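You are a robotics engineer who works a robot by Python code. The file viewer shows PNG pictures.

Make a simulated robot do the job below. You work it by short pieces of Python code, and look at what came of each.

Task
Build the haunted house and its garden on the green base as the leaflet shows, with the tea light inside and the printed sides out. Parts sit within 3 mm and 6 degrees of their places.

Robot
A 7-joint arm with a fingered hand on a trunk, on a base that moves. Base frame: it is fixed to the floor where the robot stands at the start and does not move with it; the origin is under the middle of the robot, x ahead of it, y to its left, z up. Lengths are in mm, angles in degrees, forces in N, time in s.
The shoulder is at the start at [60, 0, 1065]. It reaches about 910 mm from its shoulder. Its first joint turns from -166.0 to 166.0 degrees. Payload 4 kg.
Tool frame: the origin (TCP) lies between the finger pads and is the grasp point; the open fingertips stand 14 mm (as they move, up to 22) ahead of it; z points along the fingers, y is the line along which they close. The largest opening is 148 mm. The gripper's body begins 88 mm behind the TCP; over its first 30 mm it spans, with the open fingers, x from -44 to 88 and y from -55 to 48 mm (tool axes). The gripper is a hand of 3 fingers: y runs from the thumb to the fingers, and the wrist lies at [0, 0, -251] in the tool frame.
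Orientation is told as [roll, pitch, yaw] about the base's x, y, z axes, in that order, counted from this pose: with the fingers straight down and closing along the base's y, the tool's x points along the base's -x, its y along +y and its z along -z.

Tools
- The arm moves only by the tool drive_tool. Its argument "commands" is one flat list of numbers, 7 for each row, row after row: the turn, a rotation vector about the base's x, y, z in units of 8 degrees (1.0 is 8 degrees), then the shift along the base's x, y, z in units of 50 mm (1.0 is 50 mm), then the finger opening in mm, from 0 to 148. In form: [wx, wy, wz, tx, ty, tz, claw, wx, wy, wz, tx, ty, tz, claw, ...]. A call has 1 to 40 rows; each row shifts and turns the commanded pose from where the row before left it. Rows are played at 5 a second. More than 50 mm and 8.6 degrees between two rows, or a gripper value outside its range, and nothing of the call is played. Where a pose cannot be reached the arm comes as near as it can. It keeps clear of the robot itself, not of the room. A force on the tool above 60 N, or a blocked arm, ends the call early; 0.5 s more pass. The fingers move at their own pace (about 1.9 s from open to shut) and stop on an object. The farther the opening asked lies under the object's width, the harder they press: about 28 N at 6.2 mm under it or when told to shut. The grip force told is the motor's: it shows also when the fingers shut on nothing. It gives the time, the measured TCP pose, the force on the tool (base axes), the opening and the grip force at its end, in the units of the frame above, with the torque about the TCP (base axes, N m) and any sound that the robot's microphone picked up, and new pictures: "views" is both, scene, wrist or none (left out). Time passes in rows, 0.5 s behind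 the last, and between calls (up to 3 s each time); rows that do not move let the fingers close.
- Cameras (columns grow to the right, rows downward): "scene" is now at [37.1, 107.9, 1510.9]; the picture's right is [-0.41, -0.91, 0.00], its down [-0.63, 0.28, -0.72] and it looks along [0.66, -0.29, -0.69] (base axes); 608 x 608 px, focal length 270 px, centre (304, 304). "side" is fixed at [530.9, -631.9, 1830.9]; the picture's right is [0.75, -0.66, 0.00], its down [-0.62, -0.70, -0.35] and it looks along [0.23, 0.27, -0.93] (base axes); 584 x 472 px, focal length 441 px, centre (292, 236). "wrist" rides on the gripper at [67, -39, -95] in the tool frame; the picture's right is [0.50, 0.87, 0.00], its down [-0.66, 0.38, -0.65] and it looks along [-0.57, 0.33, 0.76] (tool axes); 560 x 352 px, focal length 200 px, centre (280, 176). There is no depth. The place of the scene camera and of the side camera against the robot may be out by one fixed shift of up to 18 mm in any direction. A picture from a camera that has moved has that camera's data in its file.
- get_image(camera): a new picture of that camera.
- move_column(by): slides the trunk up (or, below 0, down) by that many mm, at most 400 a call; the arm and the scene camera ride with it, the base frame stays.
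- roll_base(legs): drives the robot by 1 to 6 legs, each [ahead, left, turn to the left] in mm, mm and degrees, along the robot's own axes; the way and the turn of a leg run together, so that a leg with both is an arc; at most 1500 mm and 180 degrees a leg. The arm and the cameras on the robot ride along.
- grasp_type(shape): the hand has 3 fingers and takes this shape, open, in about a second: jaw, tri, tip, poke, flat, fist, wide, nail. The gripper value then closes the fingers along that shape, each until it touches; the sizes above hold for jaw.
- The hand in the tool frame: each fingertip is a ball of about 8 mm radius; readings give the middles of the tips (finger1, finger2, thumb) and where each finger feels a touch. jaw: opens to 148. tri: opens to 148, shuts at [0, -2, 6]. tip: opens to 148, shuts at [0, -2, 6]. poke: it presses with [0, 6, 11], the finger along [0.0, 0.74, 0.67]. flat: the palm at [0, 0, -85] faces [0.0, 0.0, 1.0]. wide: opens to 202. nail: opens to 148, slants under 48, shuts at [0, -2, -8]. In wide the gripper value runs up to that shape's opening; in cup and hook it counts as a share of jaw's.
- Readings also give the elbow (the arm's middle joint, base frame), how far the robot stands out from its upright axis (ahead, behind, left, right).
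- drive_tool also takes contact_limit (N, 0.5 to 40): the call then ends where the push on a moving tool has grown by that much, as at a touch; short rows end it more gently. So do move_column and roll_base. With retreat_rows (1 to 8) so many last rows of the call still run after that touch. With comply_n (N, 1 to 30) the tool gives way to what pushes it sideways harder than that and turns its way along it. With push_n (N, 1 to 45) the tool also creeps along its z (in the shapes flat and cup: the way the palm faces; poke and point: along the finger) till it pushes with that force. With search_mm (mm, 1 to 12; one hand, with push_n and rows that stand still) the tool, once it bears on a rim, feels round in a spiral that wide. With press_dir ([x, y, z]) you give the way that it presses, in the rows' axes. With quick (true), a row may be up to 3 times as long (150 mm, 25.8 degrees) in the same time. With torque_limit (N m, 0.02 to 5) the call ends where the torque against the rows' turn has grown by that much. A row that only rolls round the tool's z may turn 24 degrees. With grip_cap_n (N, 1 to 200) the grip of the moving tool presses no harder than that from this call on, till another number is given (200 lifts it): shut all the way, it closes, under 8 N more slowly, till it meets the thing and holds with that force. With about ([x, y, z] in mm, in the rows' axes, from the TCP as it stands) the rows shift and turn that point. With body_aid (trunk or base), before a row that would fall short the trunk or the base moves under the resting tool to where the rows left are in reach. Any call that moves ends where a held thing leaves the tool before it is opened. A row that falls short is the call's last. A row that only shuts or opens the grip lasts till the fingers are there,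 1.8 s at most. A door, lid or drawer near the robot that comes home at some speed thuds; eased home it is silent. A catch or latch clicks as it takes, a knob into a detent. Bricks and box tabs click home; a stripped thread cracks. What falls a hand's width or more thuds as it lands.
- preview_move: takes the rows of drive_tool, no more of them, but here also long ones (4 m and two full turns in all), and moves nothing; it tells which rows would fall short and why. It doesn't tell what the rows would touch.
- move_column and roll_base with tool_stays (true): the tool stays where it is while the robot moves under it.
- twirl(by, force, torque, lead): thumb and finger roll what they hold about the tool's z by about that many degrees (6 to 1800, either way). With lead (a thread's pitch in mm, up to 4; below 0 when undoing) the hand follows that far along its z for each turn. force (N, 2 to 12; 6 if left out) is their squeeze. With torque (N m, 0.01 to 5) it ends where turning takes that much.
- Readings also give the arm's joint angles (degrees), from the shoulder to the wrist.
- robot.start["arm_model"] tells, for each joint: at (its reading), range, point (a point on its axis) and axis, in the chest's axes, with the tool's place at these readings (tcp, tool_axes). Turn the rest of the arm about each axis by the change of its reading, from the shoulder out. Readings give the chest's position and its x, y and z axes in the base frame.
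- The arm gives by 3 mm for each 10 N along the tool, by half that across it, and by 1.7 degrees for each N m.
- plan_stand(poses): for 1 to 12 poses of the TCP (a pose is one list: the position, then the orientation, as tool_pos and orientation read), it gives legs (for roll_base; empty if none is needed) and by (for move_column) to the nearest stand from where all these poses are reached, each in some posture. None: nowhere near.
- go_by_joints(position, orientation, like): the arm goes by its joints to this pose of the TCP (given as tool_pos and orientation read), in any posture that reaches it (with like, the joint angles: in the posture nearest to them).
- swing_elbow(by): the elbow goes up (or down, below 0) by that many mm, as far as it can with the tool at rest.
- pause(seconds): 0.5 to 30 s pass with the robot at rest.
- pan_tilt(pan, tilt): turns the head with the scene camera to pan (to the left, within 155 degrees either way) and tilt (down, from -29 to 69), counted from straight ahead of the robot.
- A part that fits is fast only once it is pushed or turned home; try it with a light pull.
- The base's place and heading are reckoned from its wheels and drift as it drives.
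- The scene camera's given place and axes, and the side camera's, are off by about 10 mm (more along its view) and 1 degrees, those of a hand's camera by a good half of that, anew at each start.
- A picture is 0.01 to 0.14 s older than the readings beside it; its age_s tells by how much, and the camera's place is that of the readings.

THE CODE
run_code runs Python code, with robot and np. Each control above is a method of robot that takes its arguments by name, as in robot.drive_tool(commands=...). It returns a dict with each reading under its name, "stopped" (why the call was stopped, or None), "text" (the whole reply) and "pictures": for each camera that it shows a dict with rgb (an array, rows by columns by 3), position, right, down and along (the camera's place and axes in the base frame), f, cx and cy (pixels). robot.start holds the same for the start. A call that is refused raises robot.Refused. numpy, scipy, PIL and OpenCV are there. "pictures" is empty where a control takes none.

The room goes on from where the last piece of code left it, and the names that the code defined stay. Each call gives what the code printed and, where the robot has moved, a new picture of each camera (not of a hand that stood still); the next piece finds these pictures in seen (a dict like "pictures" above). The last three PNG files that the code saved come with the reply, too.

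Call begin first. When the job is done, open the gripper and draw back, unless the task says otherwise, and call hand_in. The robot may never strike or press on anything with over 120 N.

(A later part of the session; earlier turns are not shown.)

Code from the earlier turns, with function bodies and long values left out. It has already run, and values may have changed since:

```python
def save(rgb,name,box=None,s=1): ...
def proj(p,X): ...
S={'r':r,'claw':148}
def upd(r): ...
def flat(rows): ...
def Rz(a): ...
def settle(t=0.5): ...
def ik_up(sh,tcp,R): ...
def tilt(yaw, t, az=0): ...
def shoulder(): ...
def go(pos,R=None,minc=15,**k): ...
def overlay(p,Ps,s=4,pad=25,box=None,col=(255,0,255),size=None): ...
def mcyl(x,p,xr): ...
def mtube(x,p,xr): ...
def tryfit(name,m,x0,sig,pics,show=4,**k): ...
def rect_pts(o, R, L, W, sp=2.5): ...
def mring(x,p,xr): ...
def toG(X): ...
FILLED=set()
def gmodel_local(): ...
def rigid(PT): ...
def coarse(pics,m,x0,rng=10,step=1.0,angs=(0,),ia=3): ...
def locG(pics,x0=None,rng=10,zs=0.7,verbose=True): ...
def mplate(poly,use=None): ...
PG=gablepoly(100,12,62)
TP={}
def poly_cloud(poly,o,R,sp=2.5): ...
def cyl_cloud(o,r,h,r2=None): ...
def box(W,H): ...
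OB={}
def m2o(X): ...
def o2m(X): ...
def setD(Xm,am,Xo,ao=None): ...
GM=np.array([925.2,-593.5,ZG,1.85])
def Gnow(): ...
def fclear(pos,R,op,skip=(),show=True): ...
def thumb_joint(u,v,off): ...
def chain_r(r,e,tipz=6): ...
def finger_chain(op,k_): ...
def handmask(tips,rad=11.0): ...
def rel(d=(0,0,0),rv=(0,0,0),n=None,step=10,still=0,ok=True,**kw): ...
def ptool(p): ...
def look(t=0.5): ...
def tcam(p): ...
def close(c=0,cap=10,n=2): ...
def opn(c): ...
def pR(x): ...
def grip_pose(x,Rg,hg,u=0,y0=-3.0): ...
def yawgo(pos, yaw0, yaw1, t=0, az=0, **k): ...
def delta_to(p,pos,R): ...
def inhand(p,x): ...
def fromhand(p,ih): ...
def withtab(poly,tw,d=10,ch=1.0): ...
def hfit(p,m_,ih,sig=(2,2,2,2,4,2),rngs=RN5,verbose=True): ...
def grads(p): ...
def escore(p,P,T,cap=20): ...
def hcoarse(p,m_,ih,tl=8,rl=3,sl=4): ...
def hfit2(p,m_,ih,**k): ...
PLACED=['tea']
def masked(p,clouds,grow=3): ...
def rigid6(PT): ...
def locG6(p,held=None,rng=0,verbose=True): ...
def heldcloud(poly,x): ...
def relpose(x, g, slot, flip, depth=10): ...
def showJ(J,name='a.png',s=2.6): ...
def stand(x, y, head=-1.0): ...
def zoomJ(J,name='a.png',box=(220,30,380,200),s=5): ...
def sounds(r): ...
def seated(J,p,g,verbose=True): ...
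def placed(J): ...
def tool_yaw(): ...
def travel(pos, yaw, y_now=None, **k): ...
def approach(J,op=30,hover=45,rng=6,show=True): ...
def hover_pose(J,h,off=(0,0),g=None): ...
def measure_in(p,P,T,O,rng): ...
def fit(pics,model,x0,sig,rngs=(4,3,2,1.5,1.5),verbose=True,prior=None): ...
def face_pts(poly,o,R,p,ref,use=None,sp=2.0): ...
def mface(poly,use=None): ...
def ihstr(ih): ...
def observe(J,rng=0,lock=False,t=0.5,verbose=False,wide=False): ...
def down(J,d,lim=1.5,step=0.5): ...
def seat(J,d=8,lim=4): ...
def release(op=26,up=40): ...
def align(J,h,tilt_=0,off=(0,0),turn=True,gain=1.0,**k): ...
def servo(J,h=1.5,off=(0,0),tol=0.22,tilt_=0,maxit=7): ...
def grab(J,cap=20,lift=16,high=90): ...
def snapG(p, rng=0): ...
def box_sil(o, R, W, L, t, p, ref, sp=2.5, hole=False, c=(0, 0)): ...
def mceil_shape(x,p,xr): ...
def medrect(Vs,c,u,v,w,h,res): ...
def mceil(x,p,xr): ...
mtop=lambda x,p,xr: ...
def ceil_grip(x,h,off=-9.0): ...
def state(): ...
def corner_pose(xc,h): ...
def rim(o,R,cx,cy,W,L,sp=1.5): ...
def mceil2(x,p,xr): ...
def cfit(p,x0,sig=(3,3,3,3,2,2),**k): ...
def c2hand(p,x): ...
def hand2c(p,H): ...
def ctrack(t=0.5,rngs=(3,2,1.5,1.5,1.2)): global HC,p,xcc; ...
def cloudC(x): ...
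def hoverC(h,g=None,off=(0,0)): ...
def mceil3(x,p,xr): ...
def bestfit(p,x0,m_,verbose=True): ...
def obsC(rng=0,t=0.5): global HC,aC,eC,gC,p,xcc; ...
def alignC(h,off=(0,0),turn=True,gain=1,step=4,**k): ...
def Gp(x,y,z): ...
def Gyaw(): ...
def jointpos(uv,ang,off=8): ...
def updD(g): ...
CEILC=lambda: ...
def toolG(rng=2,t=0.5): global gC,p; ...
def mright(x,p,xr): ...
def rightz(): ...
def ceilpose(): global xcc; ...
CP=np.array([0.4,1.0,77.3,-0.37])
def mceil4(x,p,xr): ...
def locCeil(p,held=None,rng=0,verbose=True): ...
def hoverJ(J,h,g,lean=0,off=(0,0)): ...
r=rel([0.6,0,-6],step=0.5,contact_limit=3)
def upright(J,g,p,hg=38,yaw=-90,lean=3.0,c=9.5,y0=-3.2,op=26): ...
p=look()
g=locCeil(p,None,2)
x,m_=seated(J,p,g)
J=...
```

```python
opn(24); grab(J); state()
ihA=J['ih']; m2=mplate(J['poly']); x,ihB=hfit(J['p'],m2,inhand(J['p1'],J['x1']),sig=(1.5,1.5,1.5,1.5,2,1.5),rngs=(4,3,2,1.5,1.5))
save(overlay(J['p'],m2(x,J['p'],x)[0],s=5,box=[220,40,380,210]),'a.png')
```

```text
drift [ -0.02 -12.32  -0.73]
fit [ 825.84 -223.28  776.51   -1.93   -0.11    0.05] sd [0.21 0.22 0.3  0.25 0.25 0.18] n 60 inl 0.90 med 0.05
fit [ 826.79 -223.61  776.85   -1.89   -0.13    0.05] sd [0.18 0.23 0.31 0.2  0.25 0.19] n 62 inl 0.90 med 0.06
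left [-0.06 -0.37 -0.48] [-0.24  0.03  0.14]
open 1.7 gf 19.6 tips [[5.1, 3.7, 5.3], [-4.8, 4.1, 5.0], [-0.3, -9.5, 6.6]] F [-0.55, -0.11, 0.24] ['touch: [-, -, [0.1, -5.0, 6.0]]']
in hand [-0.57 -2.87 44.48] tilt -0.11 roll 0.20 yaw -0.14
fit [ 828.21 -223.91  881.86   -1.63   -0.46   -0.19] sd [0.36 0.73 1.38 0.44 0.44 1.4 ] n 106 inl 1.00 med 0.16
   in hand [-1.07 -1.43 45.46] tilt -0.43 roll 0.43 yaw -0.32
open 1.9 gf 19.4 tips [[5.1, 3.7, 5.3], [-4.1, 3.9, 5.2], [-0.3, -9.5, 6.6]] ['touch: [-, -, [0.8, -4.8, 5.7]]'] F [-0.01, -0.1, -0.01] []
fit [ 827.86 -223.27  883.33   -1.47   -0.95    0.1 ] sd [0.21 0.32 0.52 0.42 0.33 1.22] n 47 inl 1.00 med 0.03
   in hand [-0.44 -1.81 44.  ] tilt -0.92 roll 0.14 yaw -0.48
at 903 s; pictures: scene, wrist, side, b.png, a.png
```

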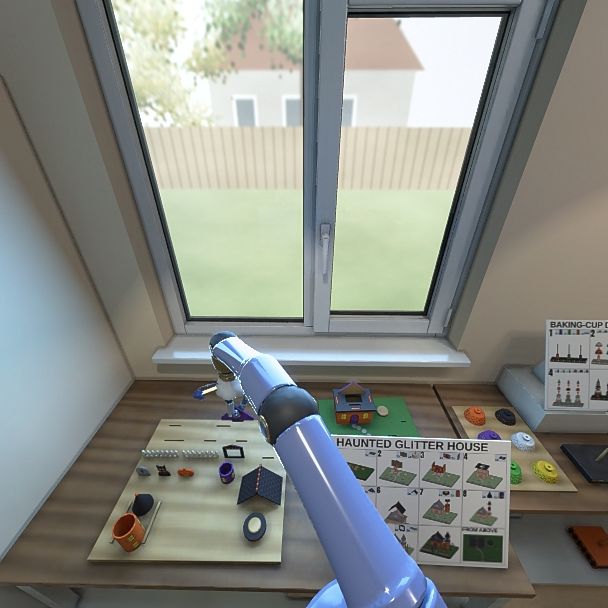

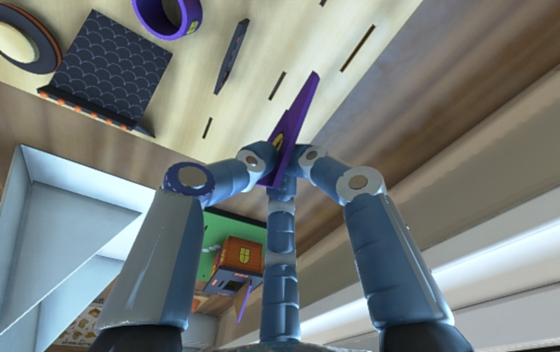

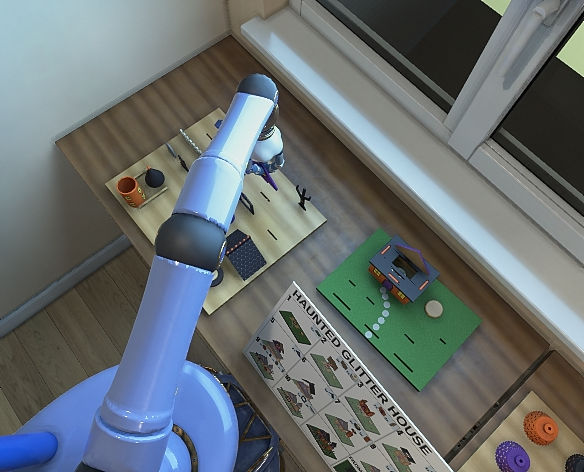

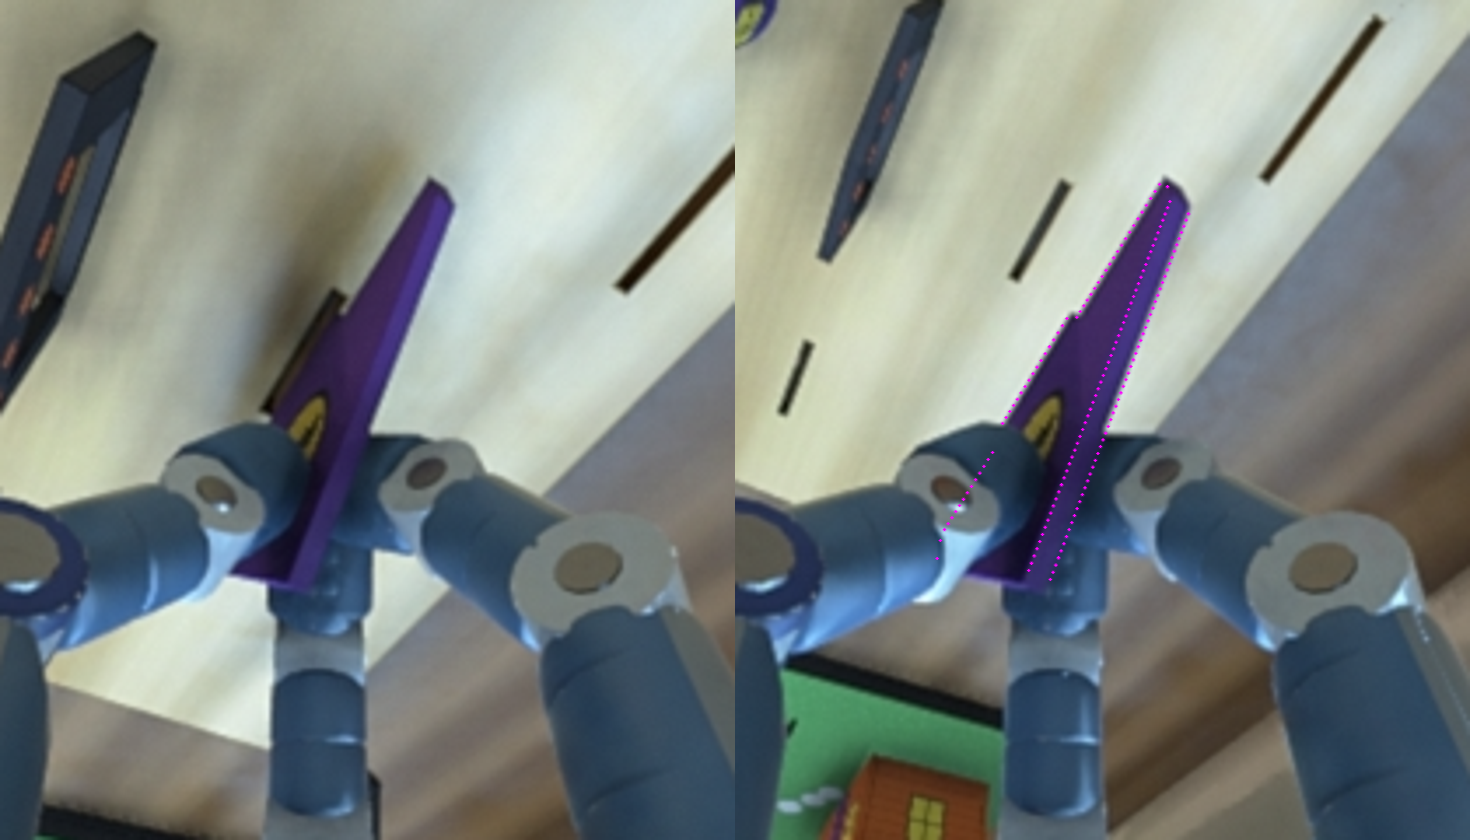

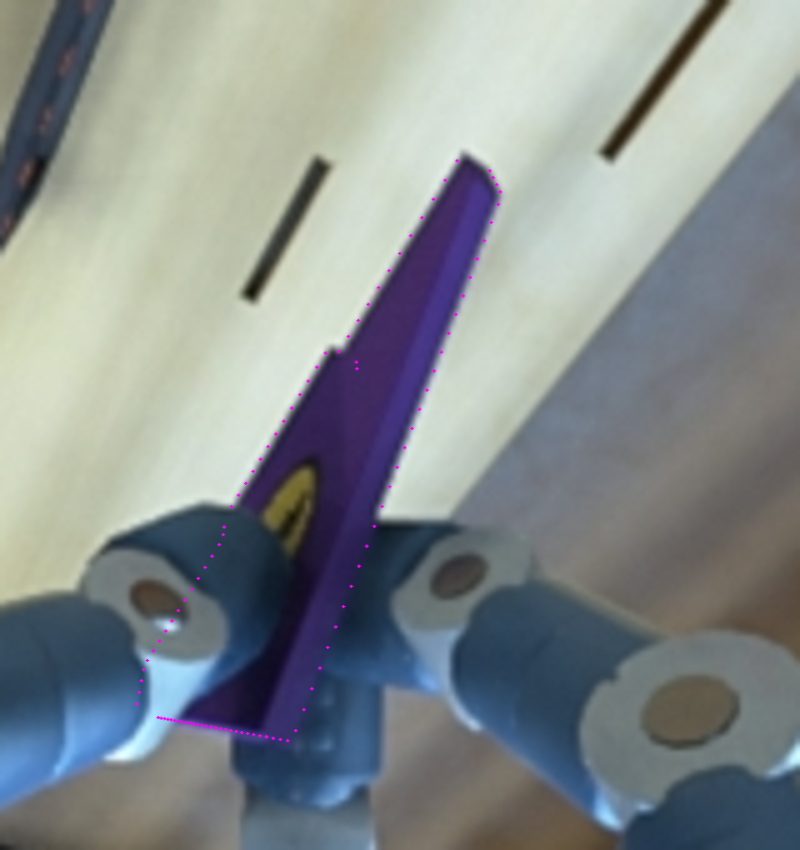

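```python
J['m']=m2;J['ih']=ihB
go([822,-230,990],step=20); go([845,-430,990],step=30); go([880,-595,985],step=30)
S['D'][:]=[-4.6,-12.5,-0.6]
g=np.r_[Gp(*CP[:3]),Gyaw()+CP[3],0,0]
pos,R=hoverJ(J,22,g); fclear(hoverJ(J,-7,g)[0],R,26,skip=('ceil',)); go(pos,R,step=12)
observe(J,rng=6,verbose=True)
align(J,7); observe(J)
zoomJ(J,'b.png',box=(200,10,400,220),s=3.8)
```

```text
finger clearance {'gback': 21.5, 'front': 28.7, 'sideL': 43.1, 'sideR': 44.9}
C [ 920.69 -607.52  857.71    1.06    0.08   -0.07] sd [0.08 0.06 0.38 0.08] n 162 inl 0.80 med 0.10
tab: across -2.61 along 0.12 up 22.11 | yaw -0.36 tilt -0.20 roll 0.30 | dev [ 0.34 -0.72 -0.53] inl 0.96 | G n 162 inl 0.80 F [0.06, 0.47, 0.14]
tab: across -1.10 along -0.42 up 8.56 | yaw 0.00 tilt 0.03 roll -0.19 | dev [ 0.2  -0.67 -0.46] inl 0.90 | G n 160 inl 0.82 F [-0.35, 0.08, 0.46]
at 912 s; pictures: scene, wrist, side, b.png
```

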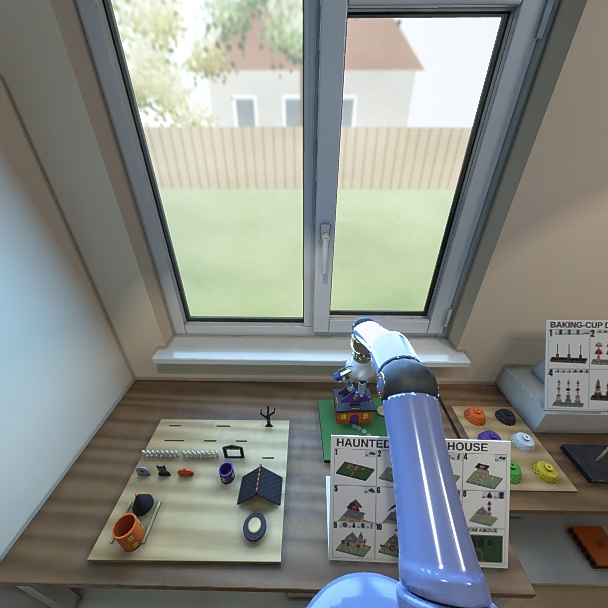

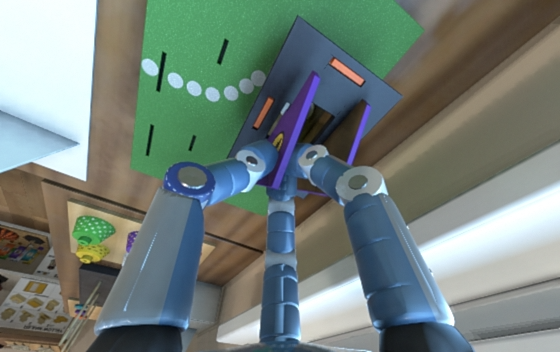

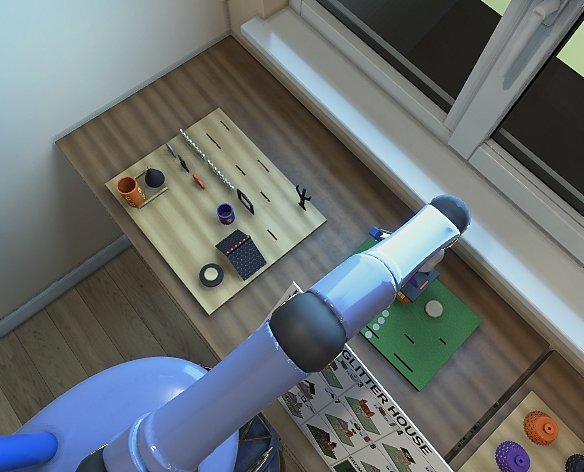

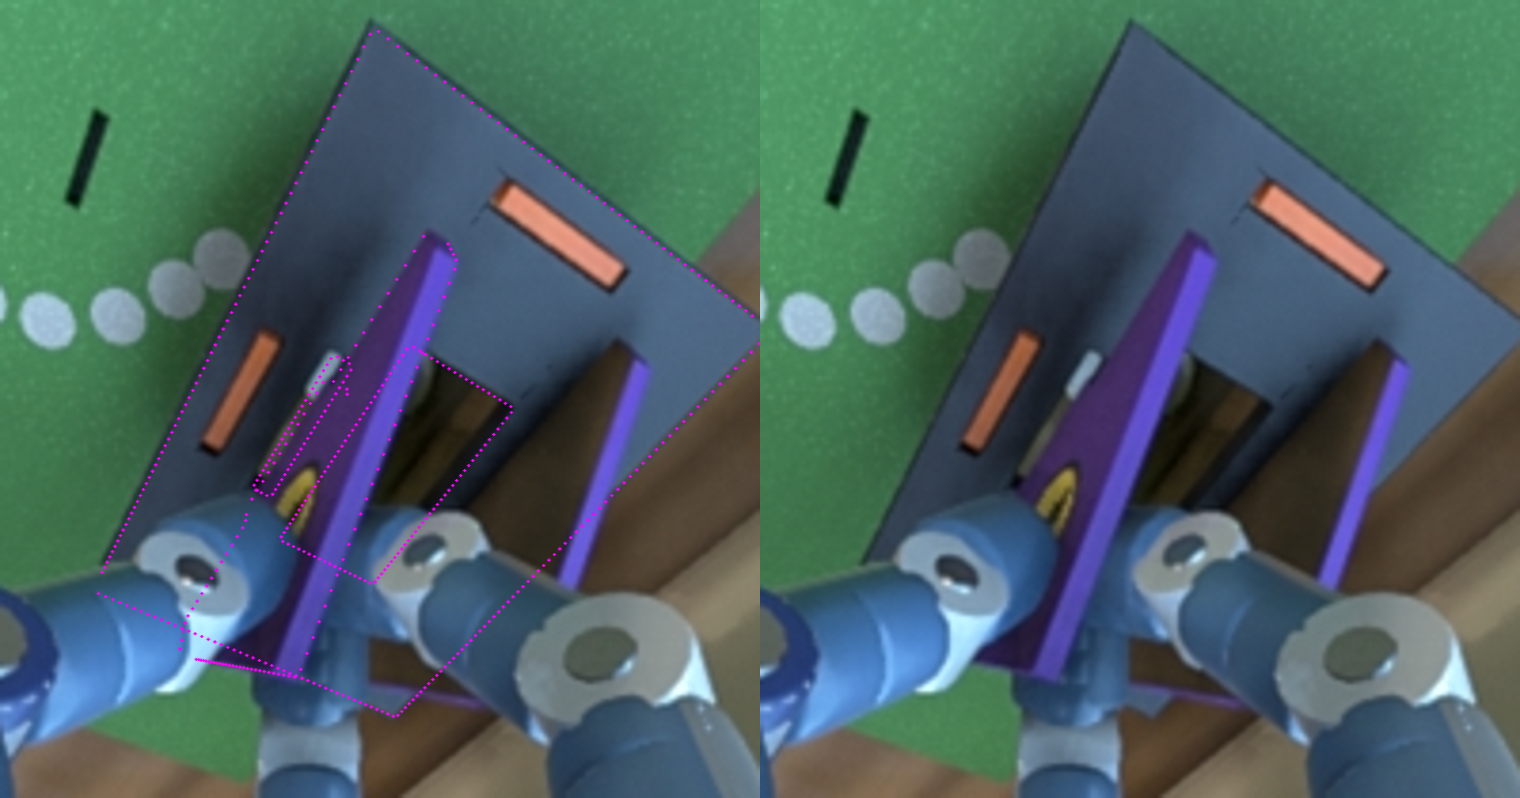

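```python
ok=servo(J,h=1.8,tol=0.25,maxit=6); print(ok)
if abs(J['e'][0])<0.35 and abs(J['e'][1])<0.7:
    down(J,5.5)
zoomJ(J,'b.png',box=(220,40,360,190),s=5.4)
```

```text
tab: across 0.12 along 0.31 up 2.38 | yaw -0.02 tilt -0.08 roll -0.19 | dev [-0.   -0.6   0.61] inl 0.89 | G n 157 inl 0.86 F [0.07, -0.16, 0.26]
True
STOP stopped in row 4: the force on the tool changed by as much as was asked; the commanded pose now lies on the row's line, as far along as the tool got
tab: across 0.35 along 0.41 up 1.49 | yaw 0.01 tilt 0.01 roll -0.16 | dev [-0.18 -0.78  1.15] inl 0.76 | G n 155 inl 0.93 F [0.04, -0.11, 1.0]
at 915 s; pictures: scene, wrist, side, b.png
```

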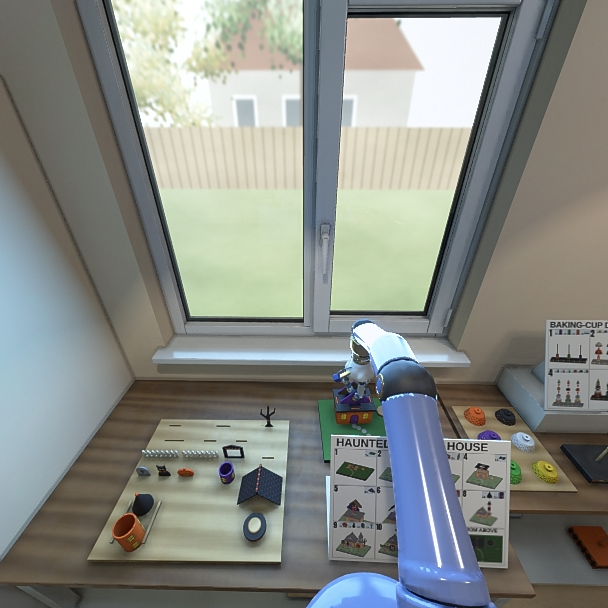

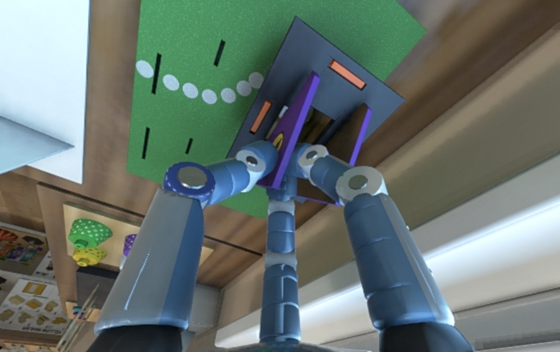

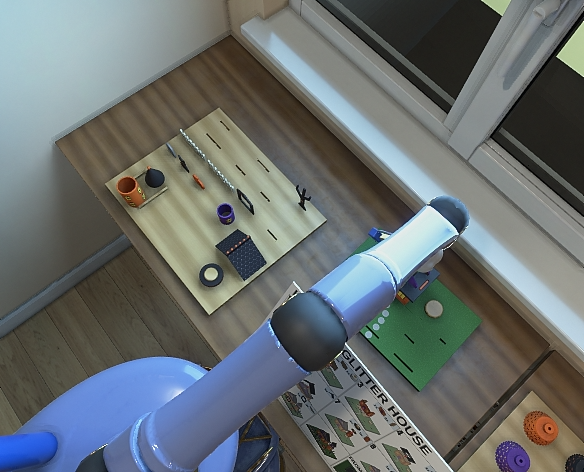

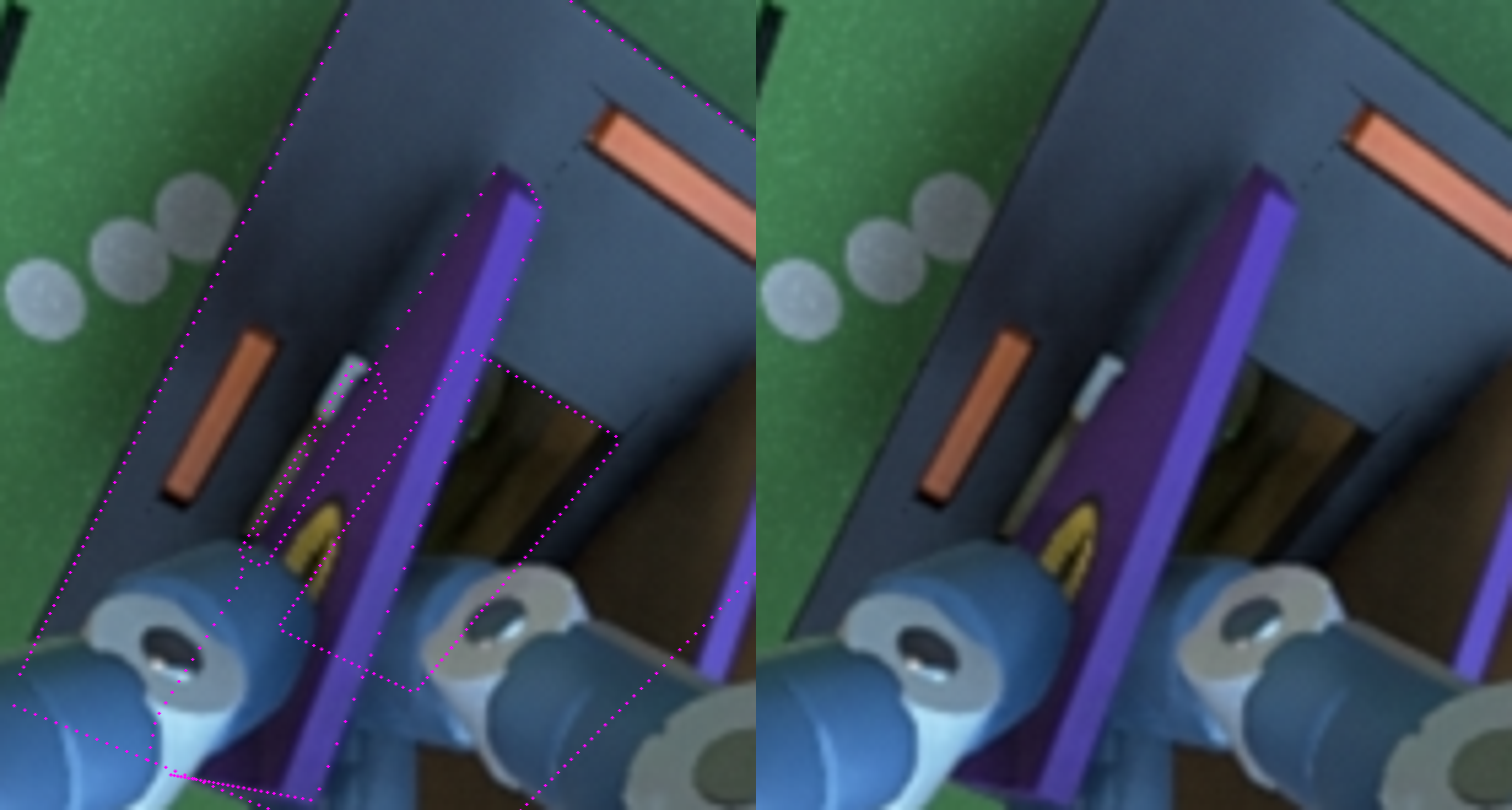

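```python
pa=J['p'];rel([0,0,1.5],n=2);observe(J)
zoomJ(J,'b.png',box=(255,85,315,155),s=12.5)
x=J['x'];g=J['g'];print(pR(g).T@(J['p']['position']-g[:3]))
```

```text
tab: across 0.28 along -0.20 up 2.76 | yaw 0.84 tilt -0.00 roll -0.15 | dev [-1.59 -0.71  0.59] inl 0.87 | G n 159 inl 0.59 F [-0.16, -0.16, 0.25]
[-60.41  68.19 151.07]
at 916 s; pictures: scene, wrist, side, b.png
```

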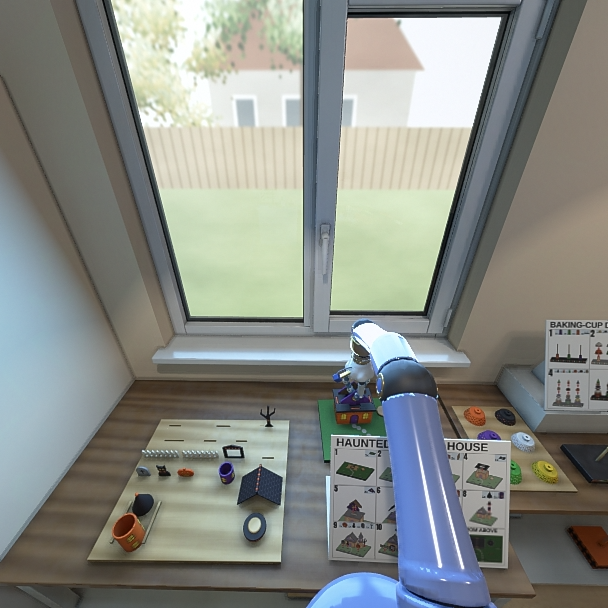

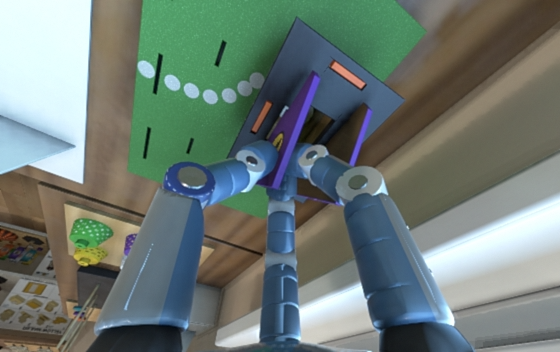

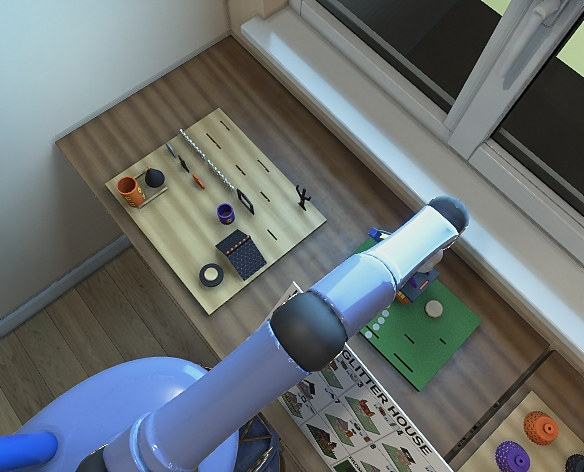

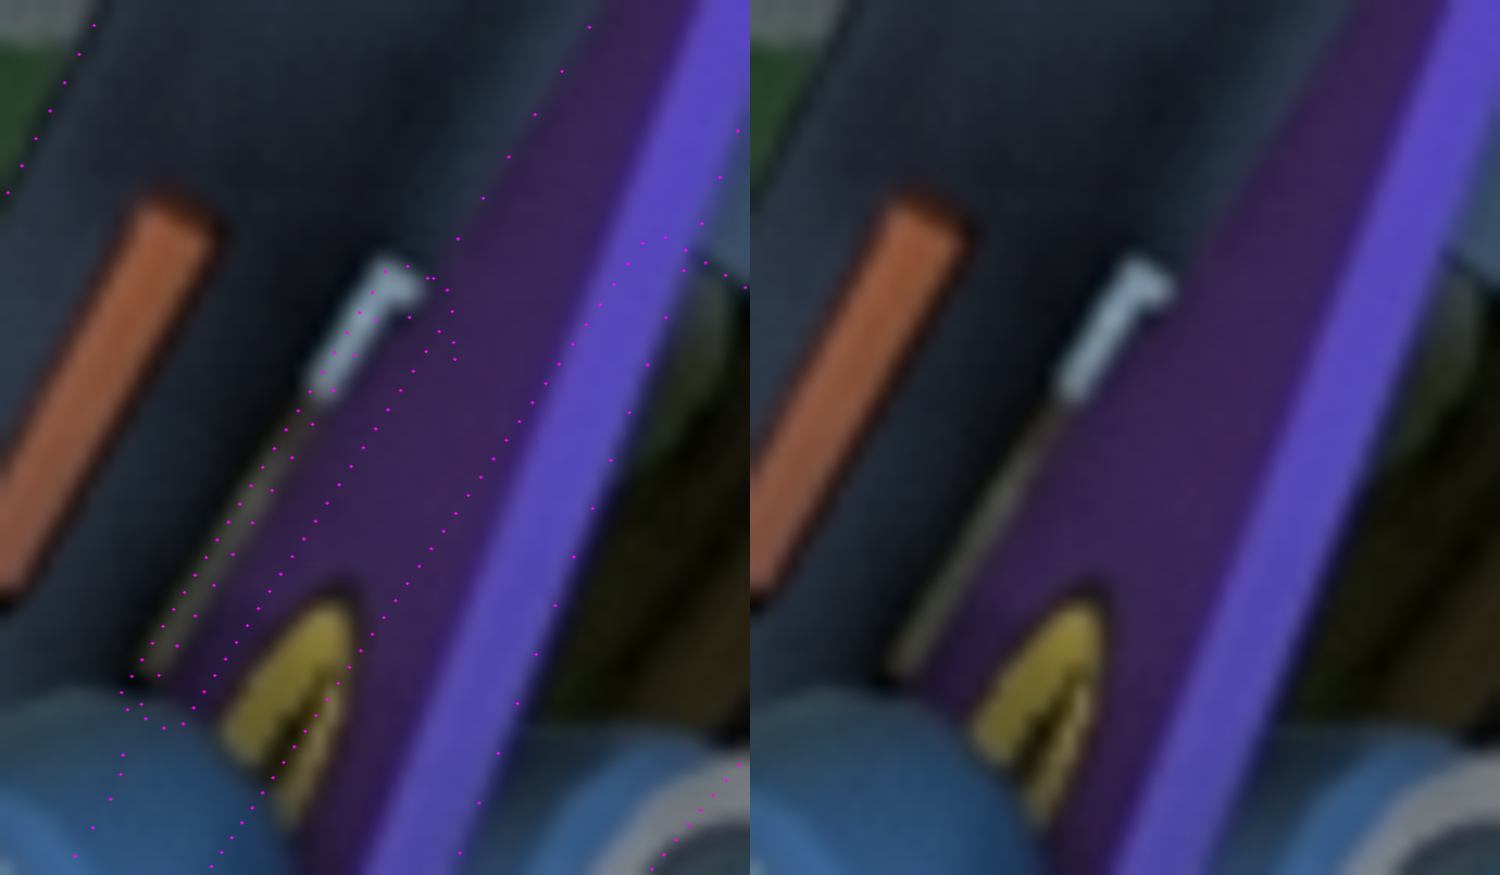

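```python
from scipy.ndimage import map_coordinates
def profile(p,P):
    uv=proj(p,P)-0.5;im=np.asarray(p['rgb']).astype(float)
    return np.stack([map_coordinates(im[...,c],[uv[:,1],uv[:,0]],order=1) for c in range(3)],1)
def strip(p,g,y=(7,13),x0=-24):
    xs=np.arange(-5,3,0.1);pr=np.mean([profile(p,np.c_[x0+xs,np.full(len(xs),yy),np.zeros(len(xs))]@pR(g).T+g[:3]) for yy in np.linspace(*y,7)],0)[:,1]
    k=pr.argmax();l=(pr[k]+pr[:8].mean())/2;r_=(pr[k]+pr[-8:].mean())/2
    a=xs[:k][pr[:k]<l].max();b=xs[k:][pr[k:]<r_].min();print('strip %.2f..%.2f width %.2f peak %.0f'%(a,b,b-a,pr[k]));return b-a
strip(pa,J['g']);strip(J['p'],J['g'])
rel(J['Rs']@[-1.0,0,0],n=2);observe(J);strip(J['p'],J['g'])
zoomJ(J,'b.png',box=(255,85,315,155),s=12.5)
```

```text
strip -3.40..-0.80 width 2.60 peak 90
strip -3.10..-0.90 width 2.20 peak 103
tab: across 0.41 along -0.21 up 2.62 | yaw 0.86 tilt 0.00 roll -0.15 | dev [-1.52 -0.69  0.51] inl 0.81 | G n 160 inl 0.63 F [-0.25, -0.05, 0.22]
strip -3.10..-0.80 width 2.30 peak 117
at 917 s; pictures: scene, wrist, side, b.png
```

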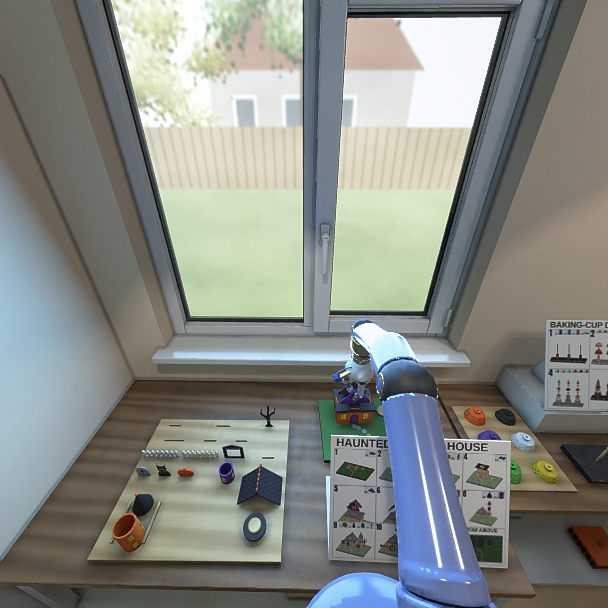

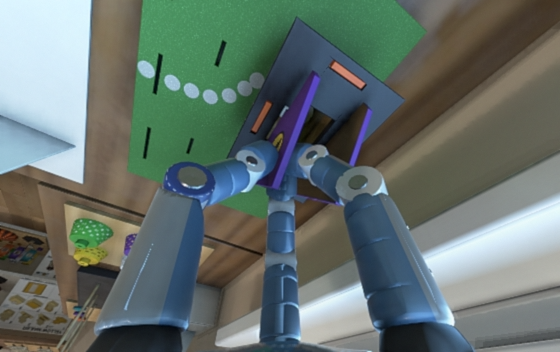

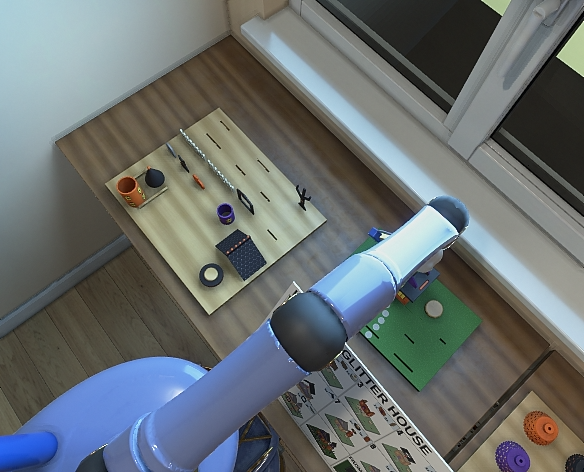

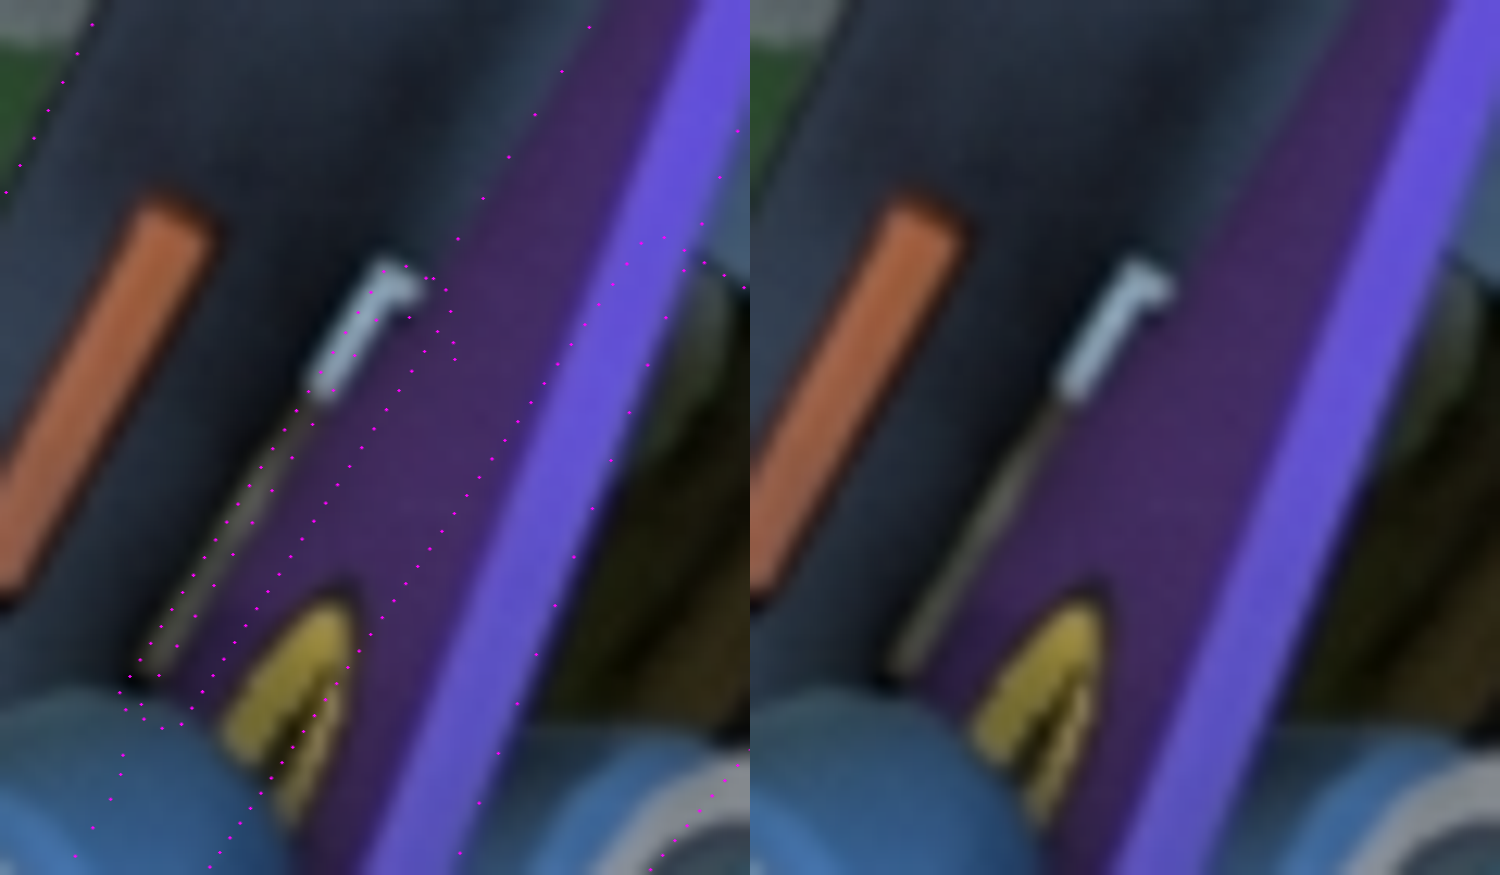

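```python
print(S['r']['tool_pos']);rel(J['Rs']@[-0.6,0,0],n=2);observe(J);print(S['r']['tool_pos']);strip(J['p'],J['g'])
zoomJ(J,'b.png',box=(255,85,315,155),s=12.5)
```

```text
[901.9, -606.0, 911.7]
tab: across -0.49 along -0.12 up 2.64 | yaw 0.89 tilt -0.01 roll -0.22 | dev [-0.91 -0.77  0.81] inl 0.83 | G n 159 inl 0.65 F [-0.32, 0.3, -0.58]
[901.4, -605.2, 910.4]
strip -3.20..-1.50 width 1.70 peak 64
at 918 s; pictures: scene, wrist, side, b.png
```

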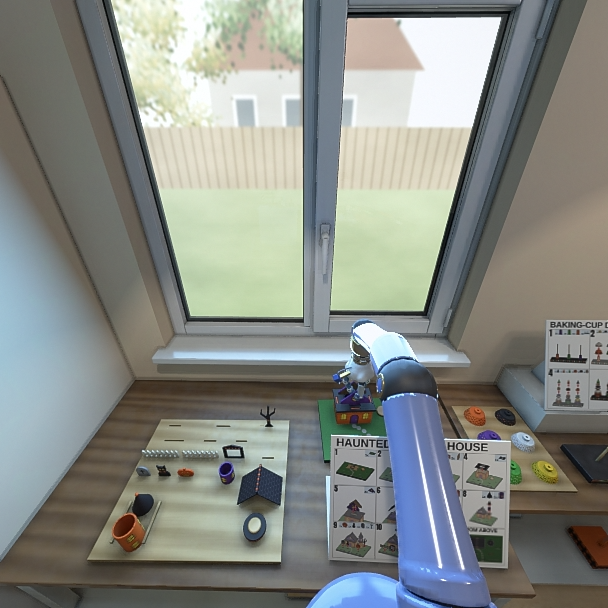

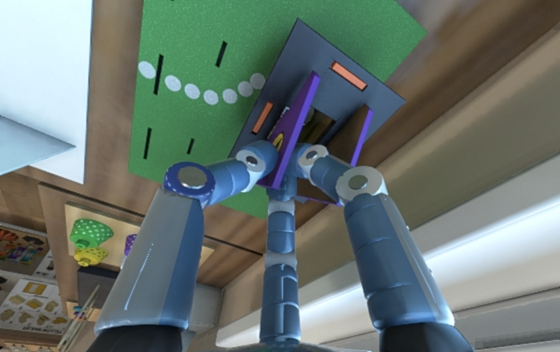

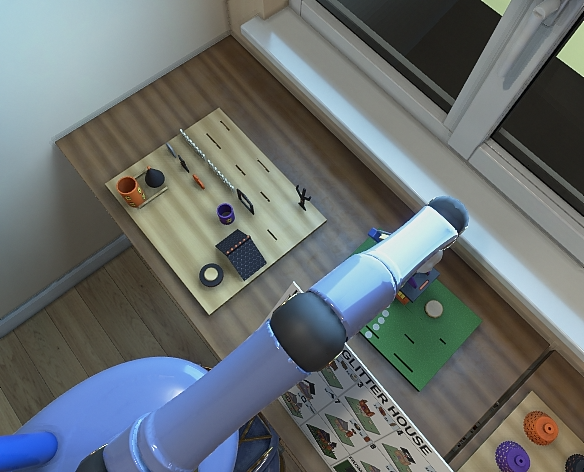

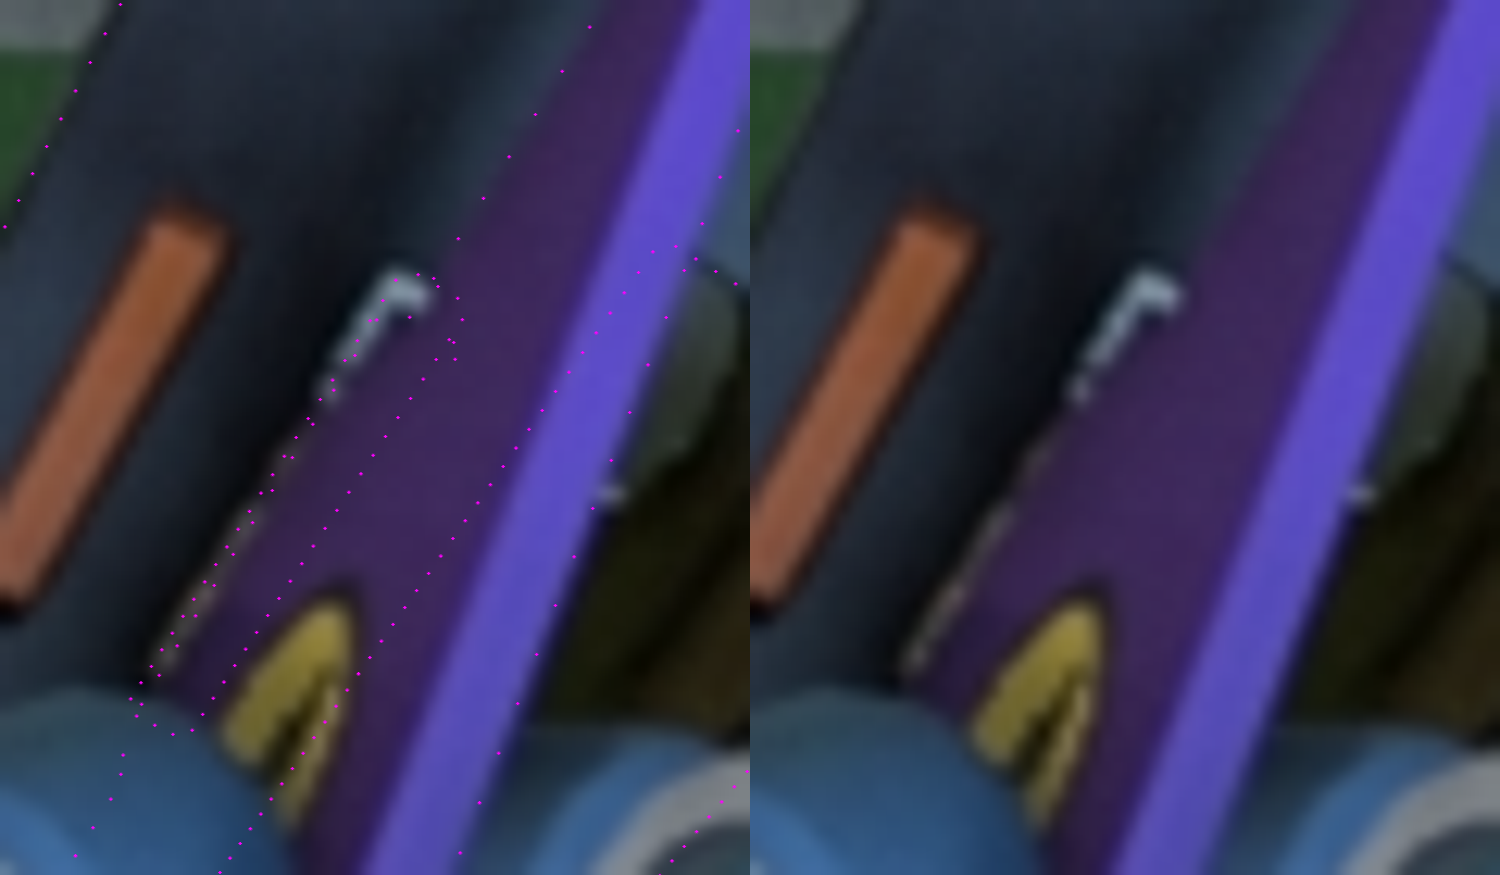

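```python
down(J,5.5)
zoomJ(J,'b.png',box=(255,85,315,155),s=12.5)
```

```text
tab: across -0.42 along -0.77 up -2.66 | yaw 0.87 tilt 0.04 roll -0.08 | dev [ 0.74  0.17 -0.28] inl 0.92 | G n 160 inl 0.61 F [0.02, -0.35, 0.17]
at 921 s; pictures: scene, wrist, side, b.png
```

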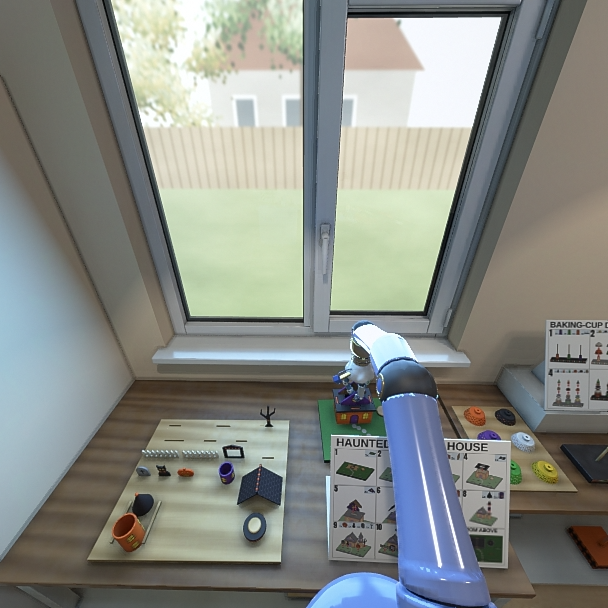

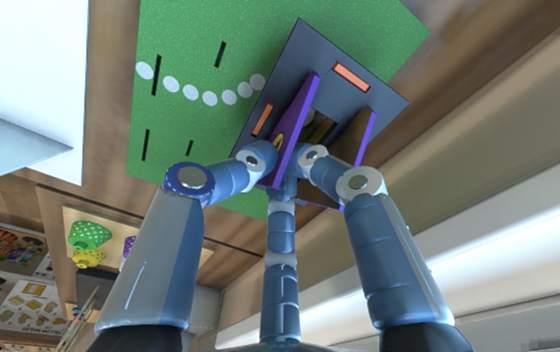

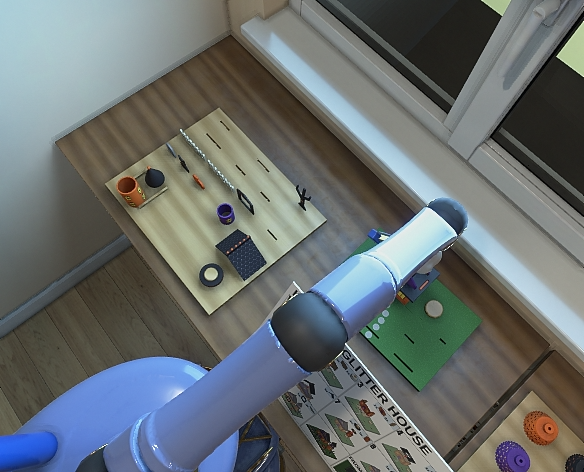

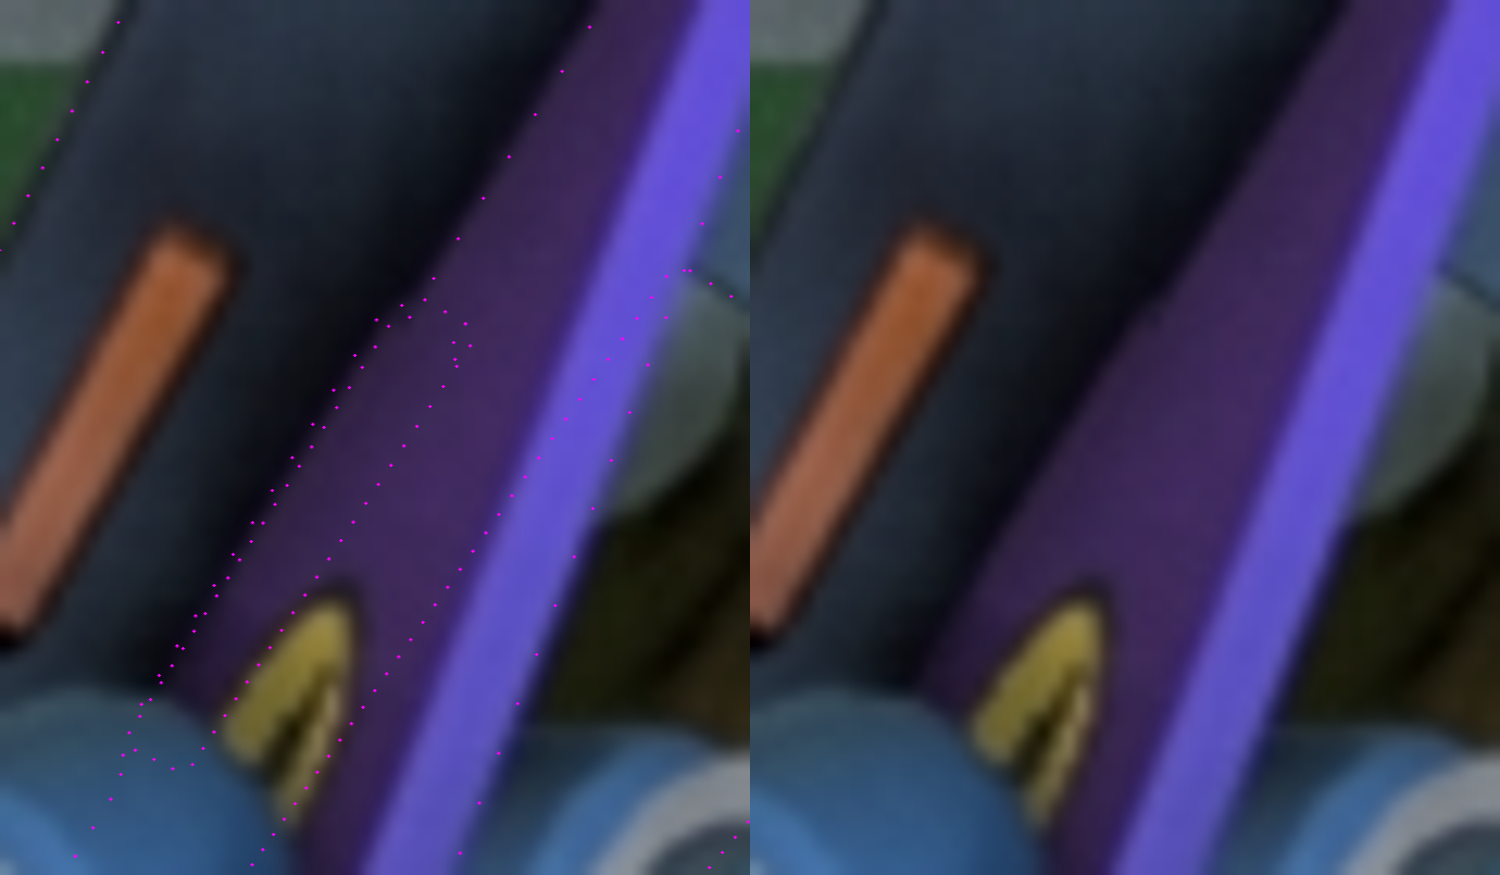

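```python
r=rel([0,0,-6],step=0.5,contact_limit=3);print(sounds(r));observe(J)
if J['e'][2]<-4.8:
    release(26,42)
    FILLED.add('gfront');PLACED.append('gfront');OB['gfront']=poly_cloud(PG,GM[:3]+Rz(GM[3])@[-24,1,77.3],Rz(GM[3]))
    p=look();g=locCeil(p,None,2);x,m_=seated(J,p,g)
    Jb=dict(name='gback',slot=(24,0,36.8,0,0),flip=180,poly0=PG);xb,_=seated(Jb,p,g)
    save(overlay(p,[m_(x,p,x)[0],m_(xb,p,xb)[0],mceil4(g,p,g)[0]],s=4,box=[190,0,420,220]),'b.png')
```

```text
STOP stopped in row 12: the force on the tool changed by as much as was asked; the commanded pose now lies on the row's line, as far along as the tool got
[]
tab: across 0.31 along 0.68 up -7.37 | yaw 0.15 tilt 0.13 roll -0.16 | dev [ 1.28 -0.37 -0.31] inl 0.78 | G n 148 inl 0.82 F [-0.45, -0.01, 1.23]
C [ 922.22 -606.55  857.03    1.13    0.04   -0.03] sd [0.09 0.06 0.24 0.09] n 176 inl 0.88 med 0.10
gfront seated: offset [-0.94 -0.11 -0.5 ] angles [ 0.27  0.1  -0.19] inl 0.96 n 75
gback seated: offset [-0.04 -0.51 -2.1 ] angles [-0.63  0.52 -0.03] inl 0.88 n 57
at 930 s; pictures: scene, wrist, side, b.png
```

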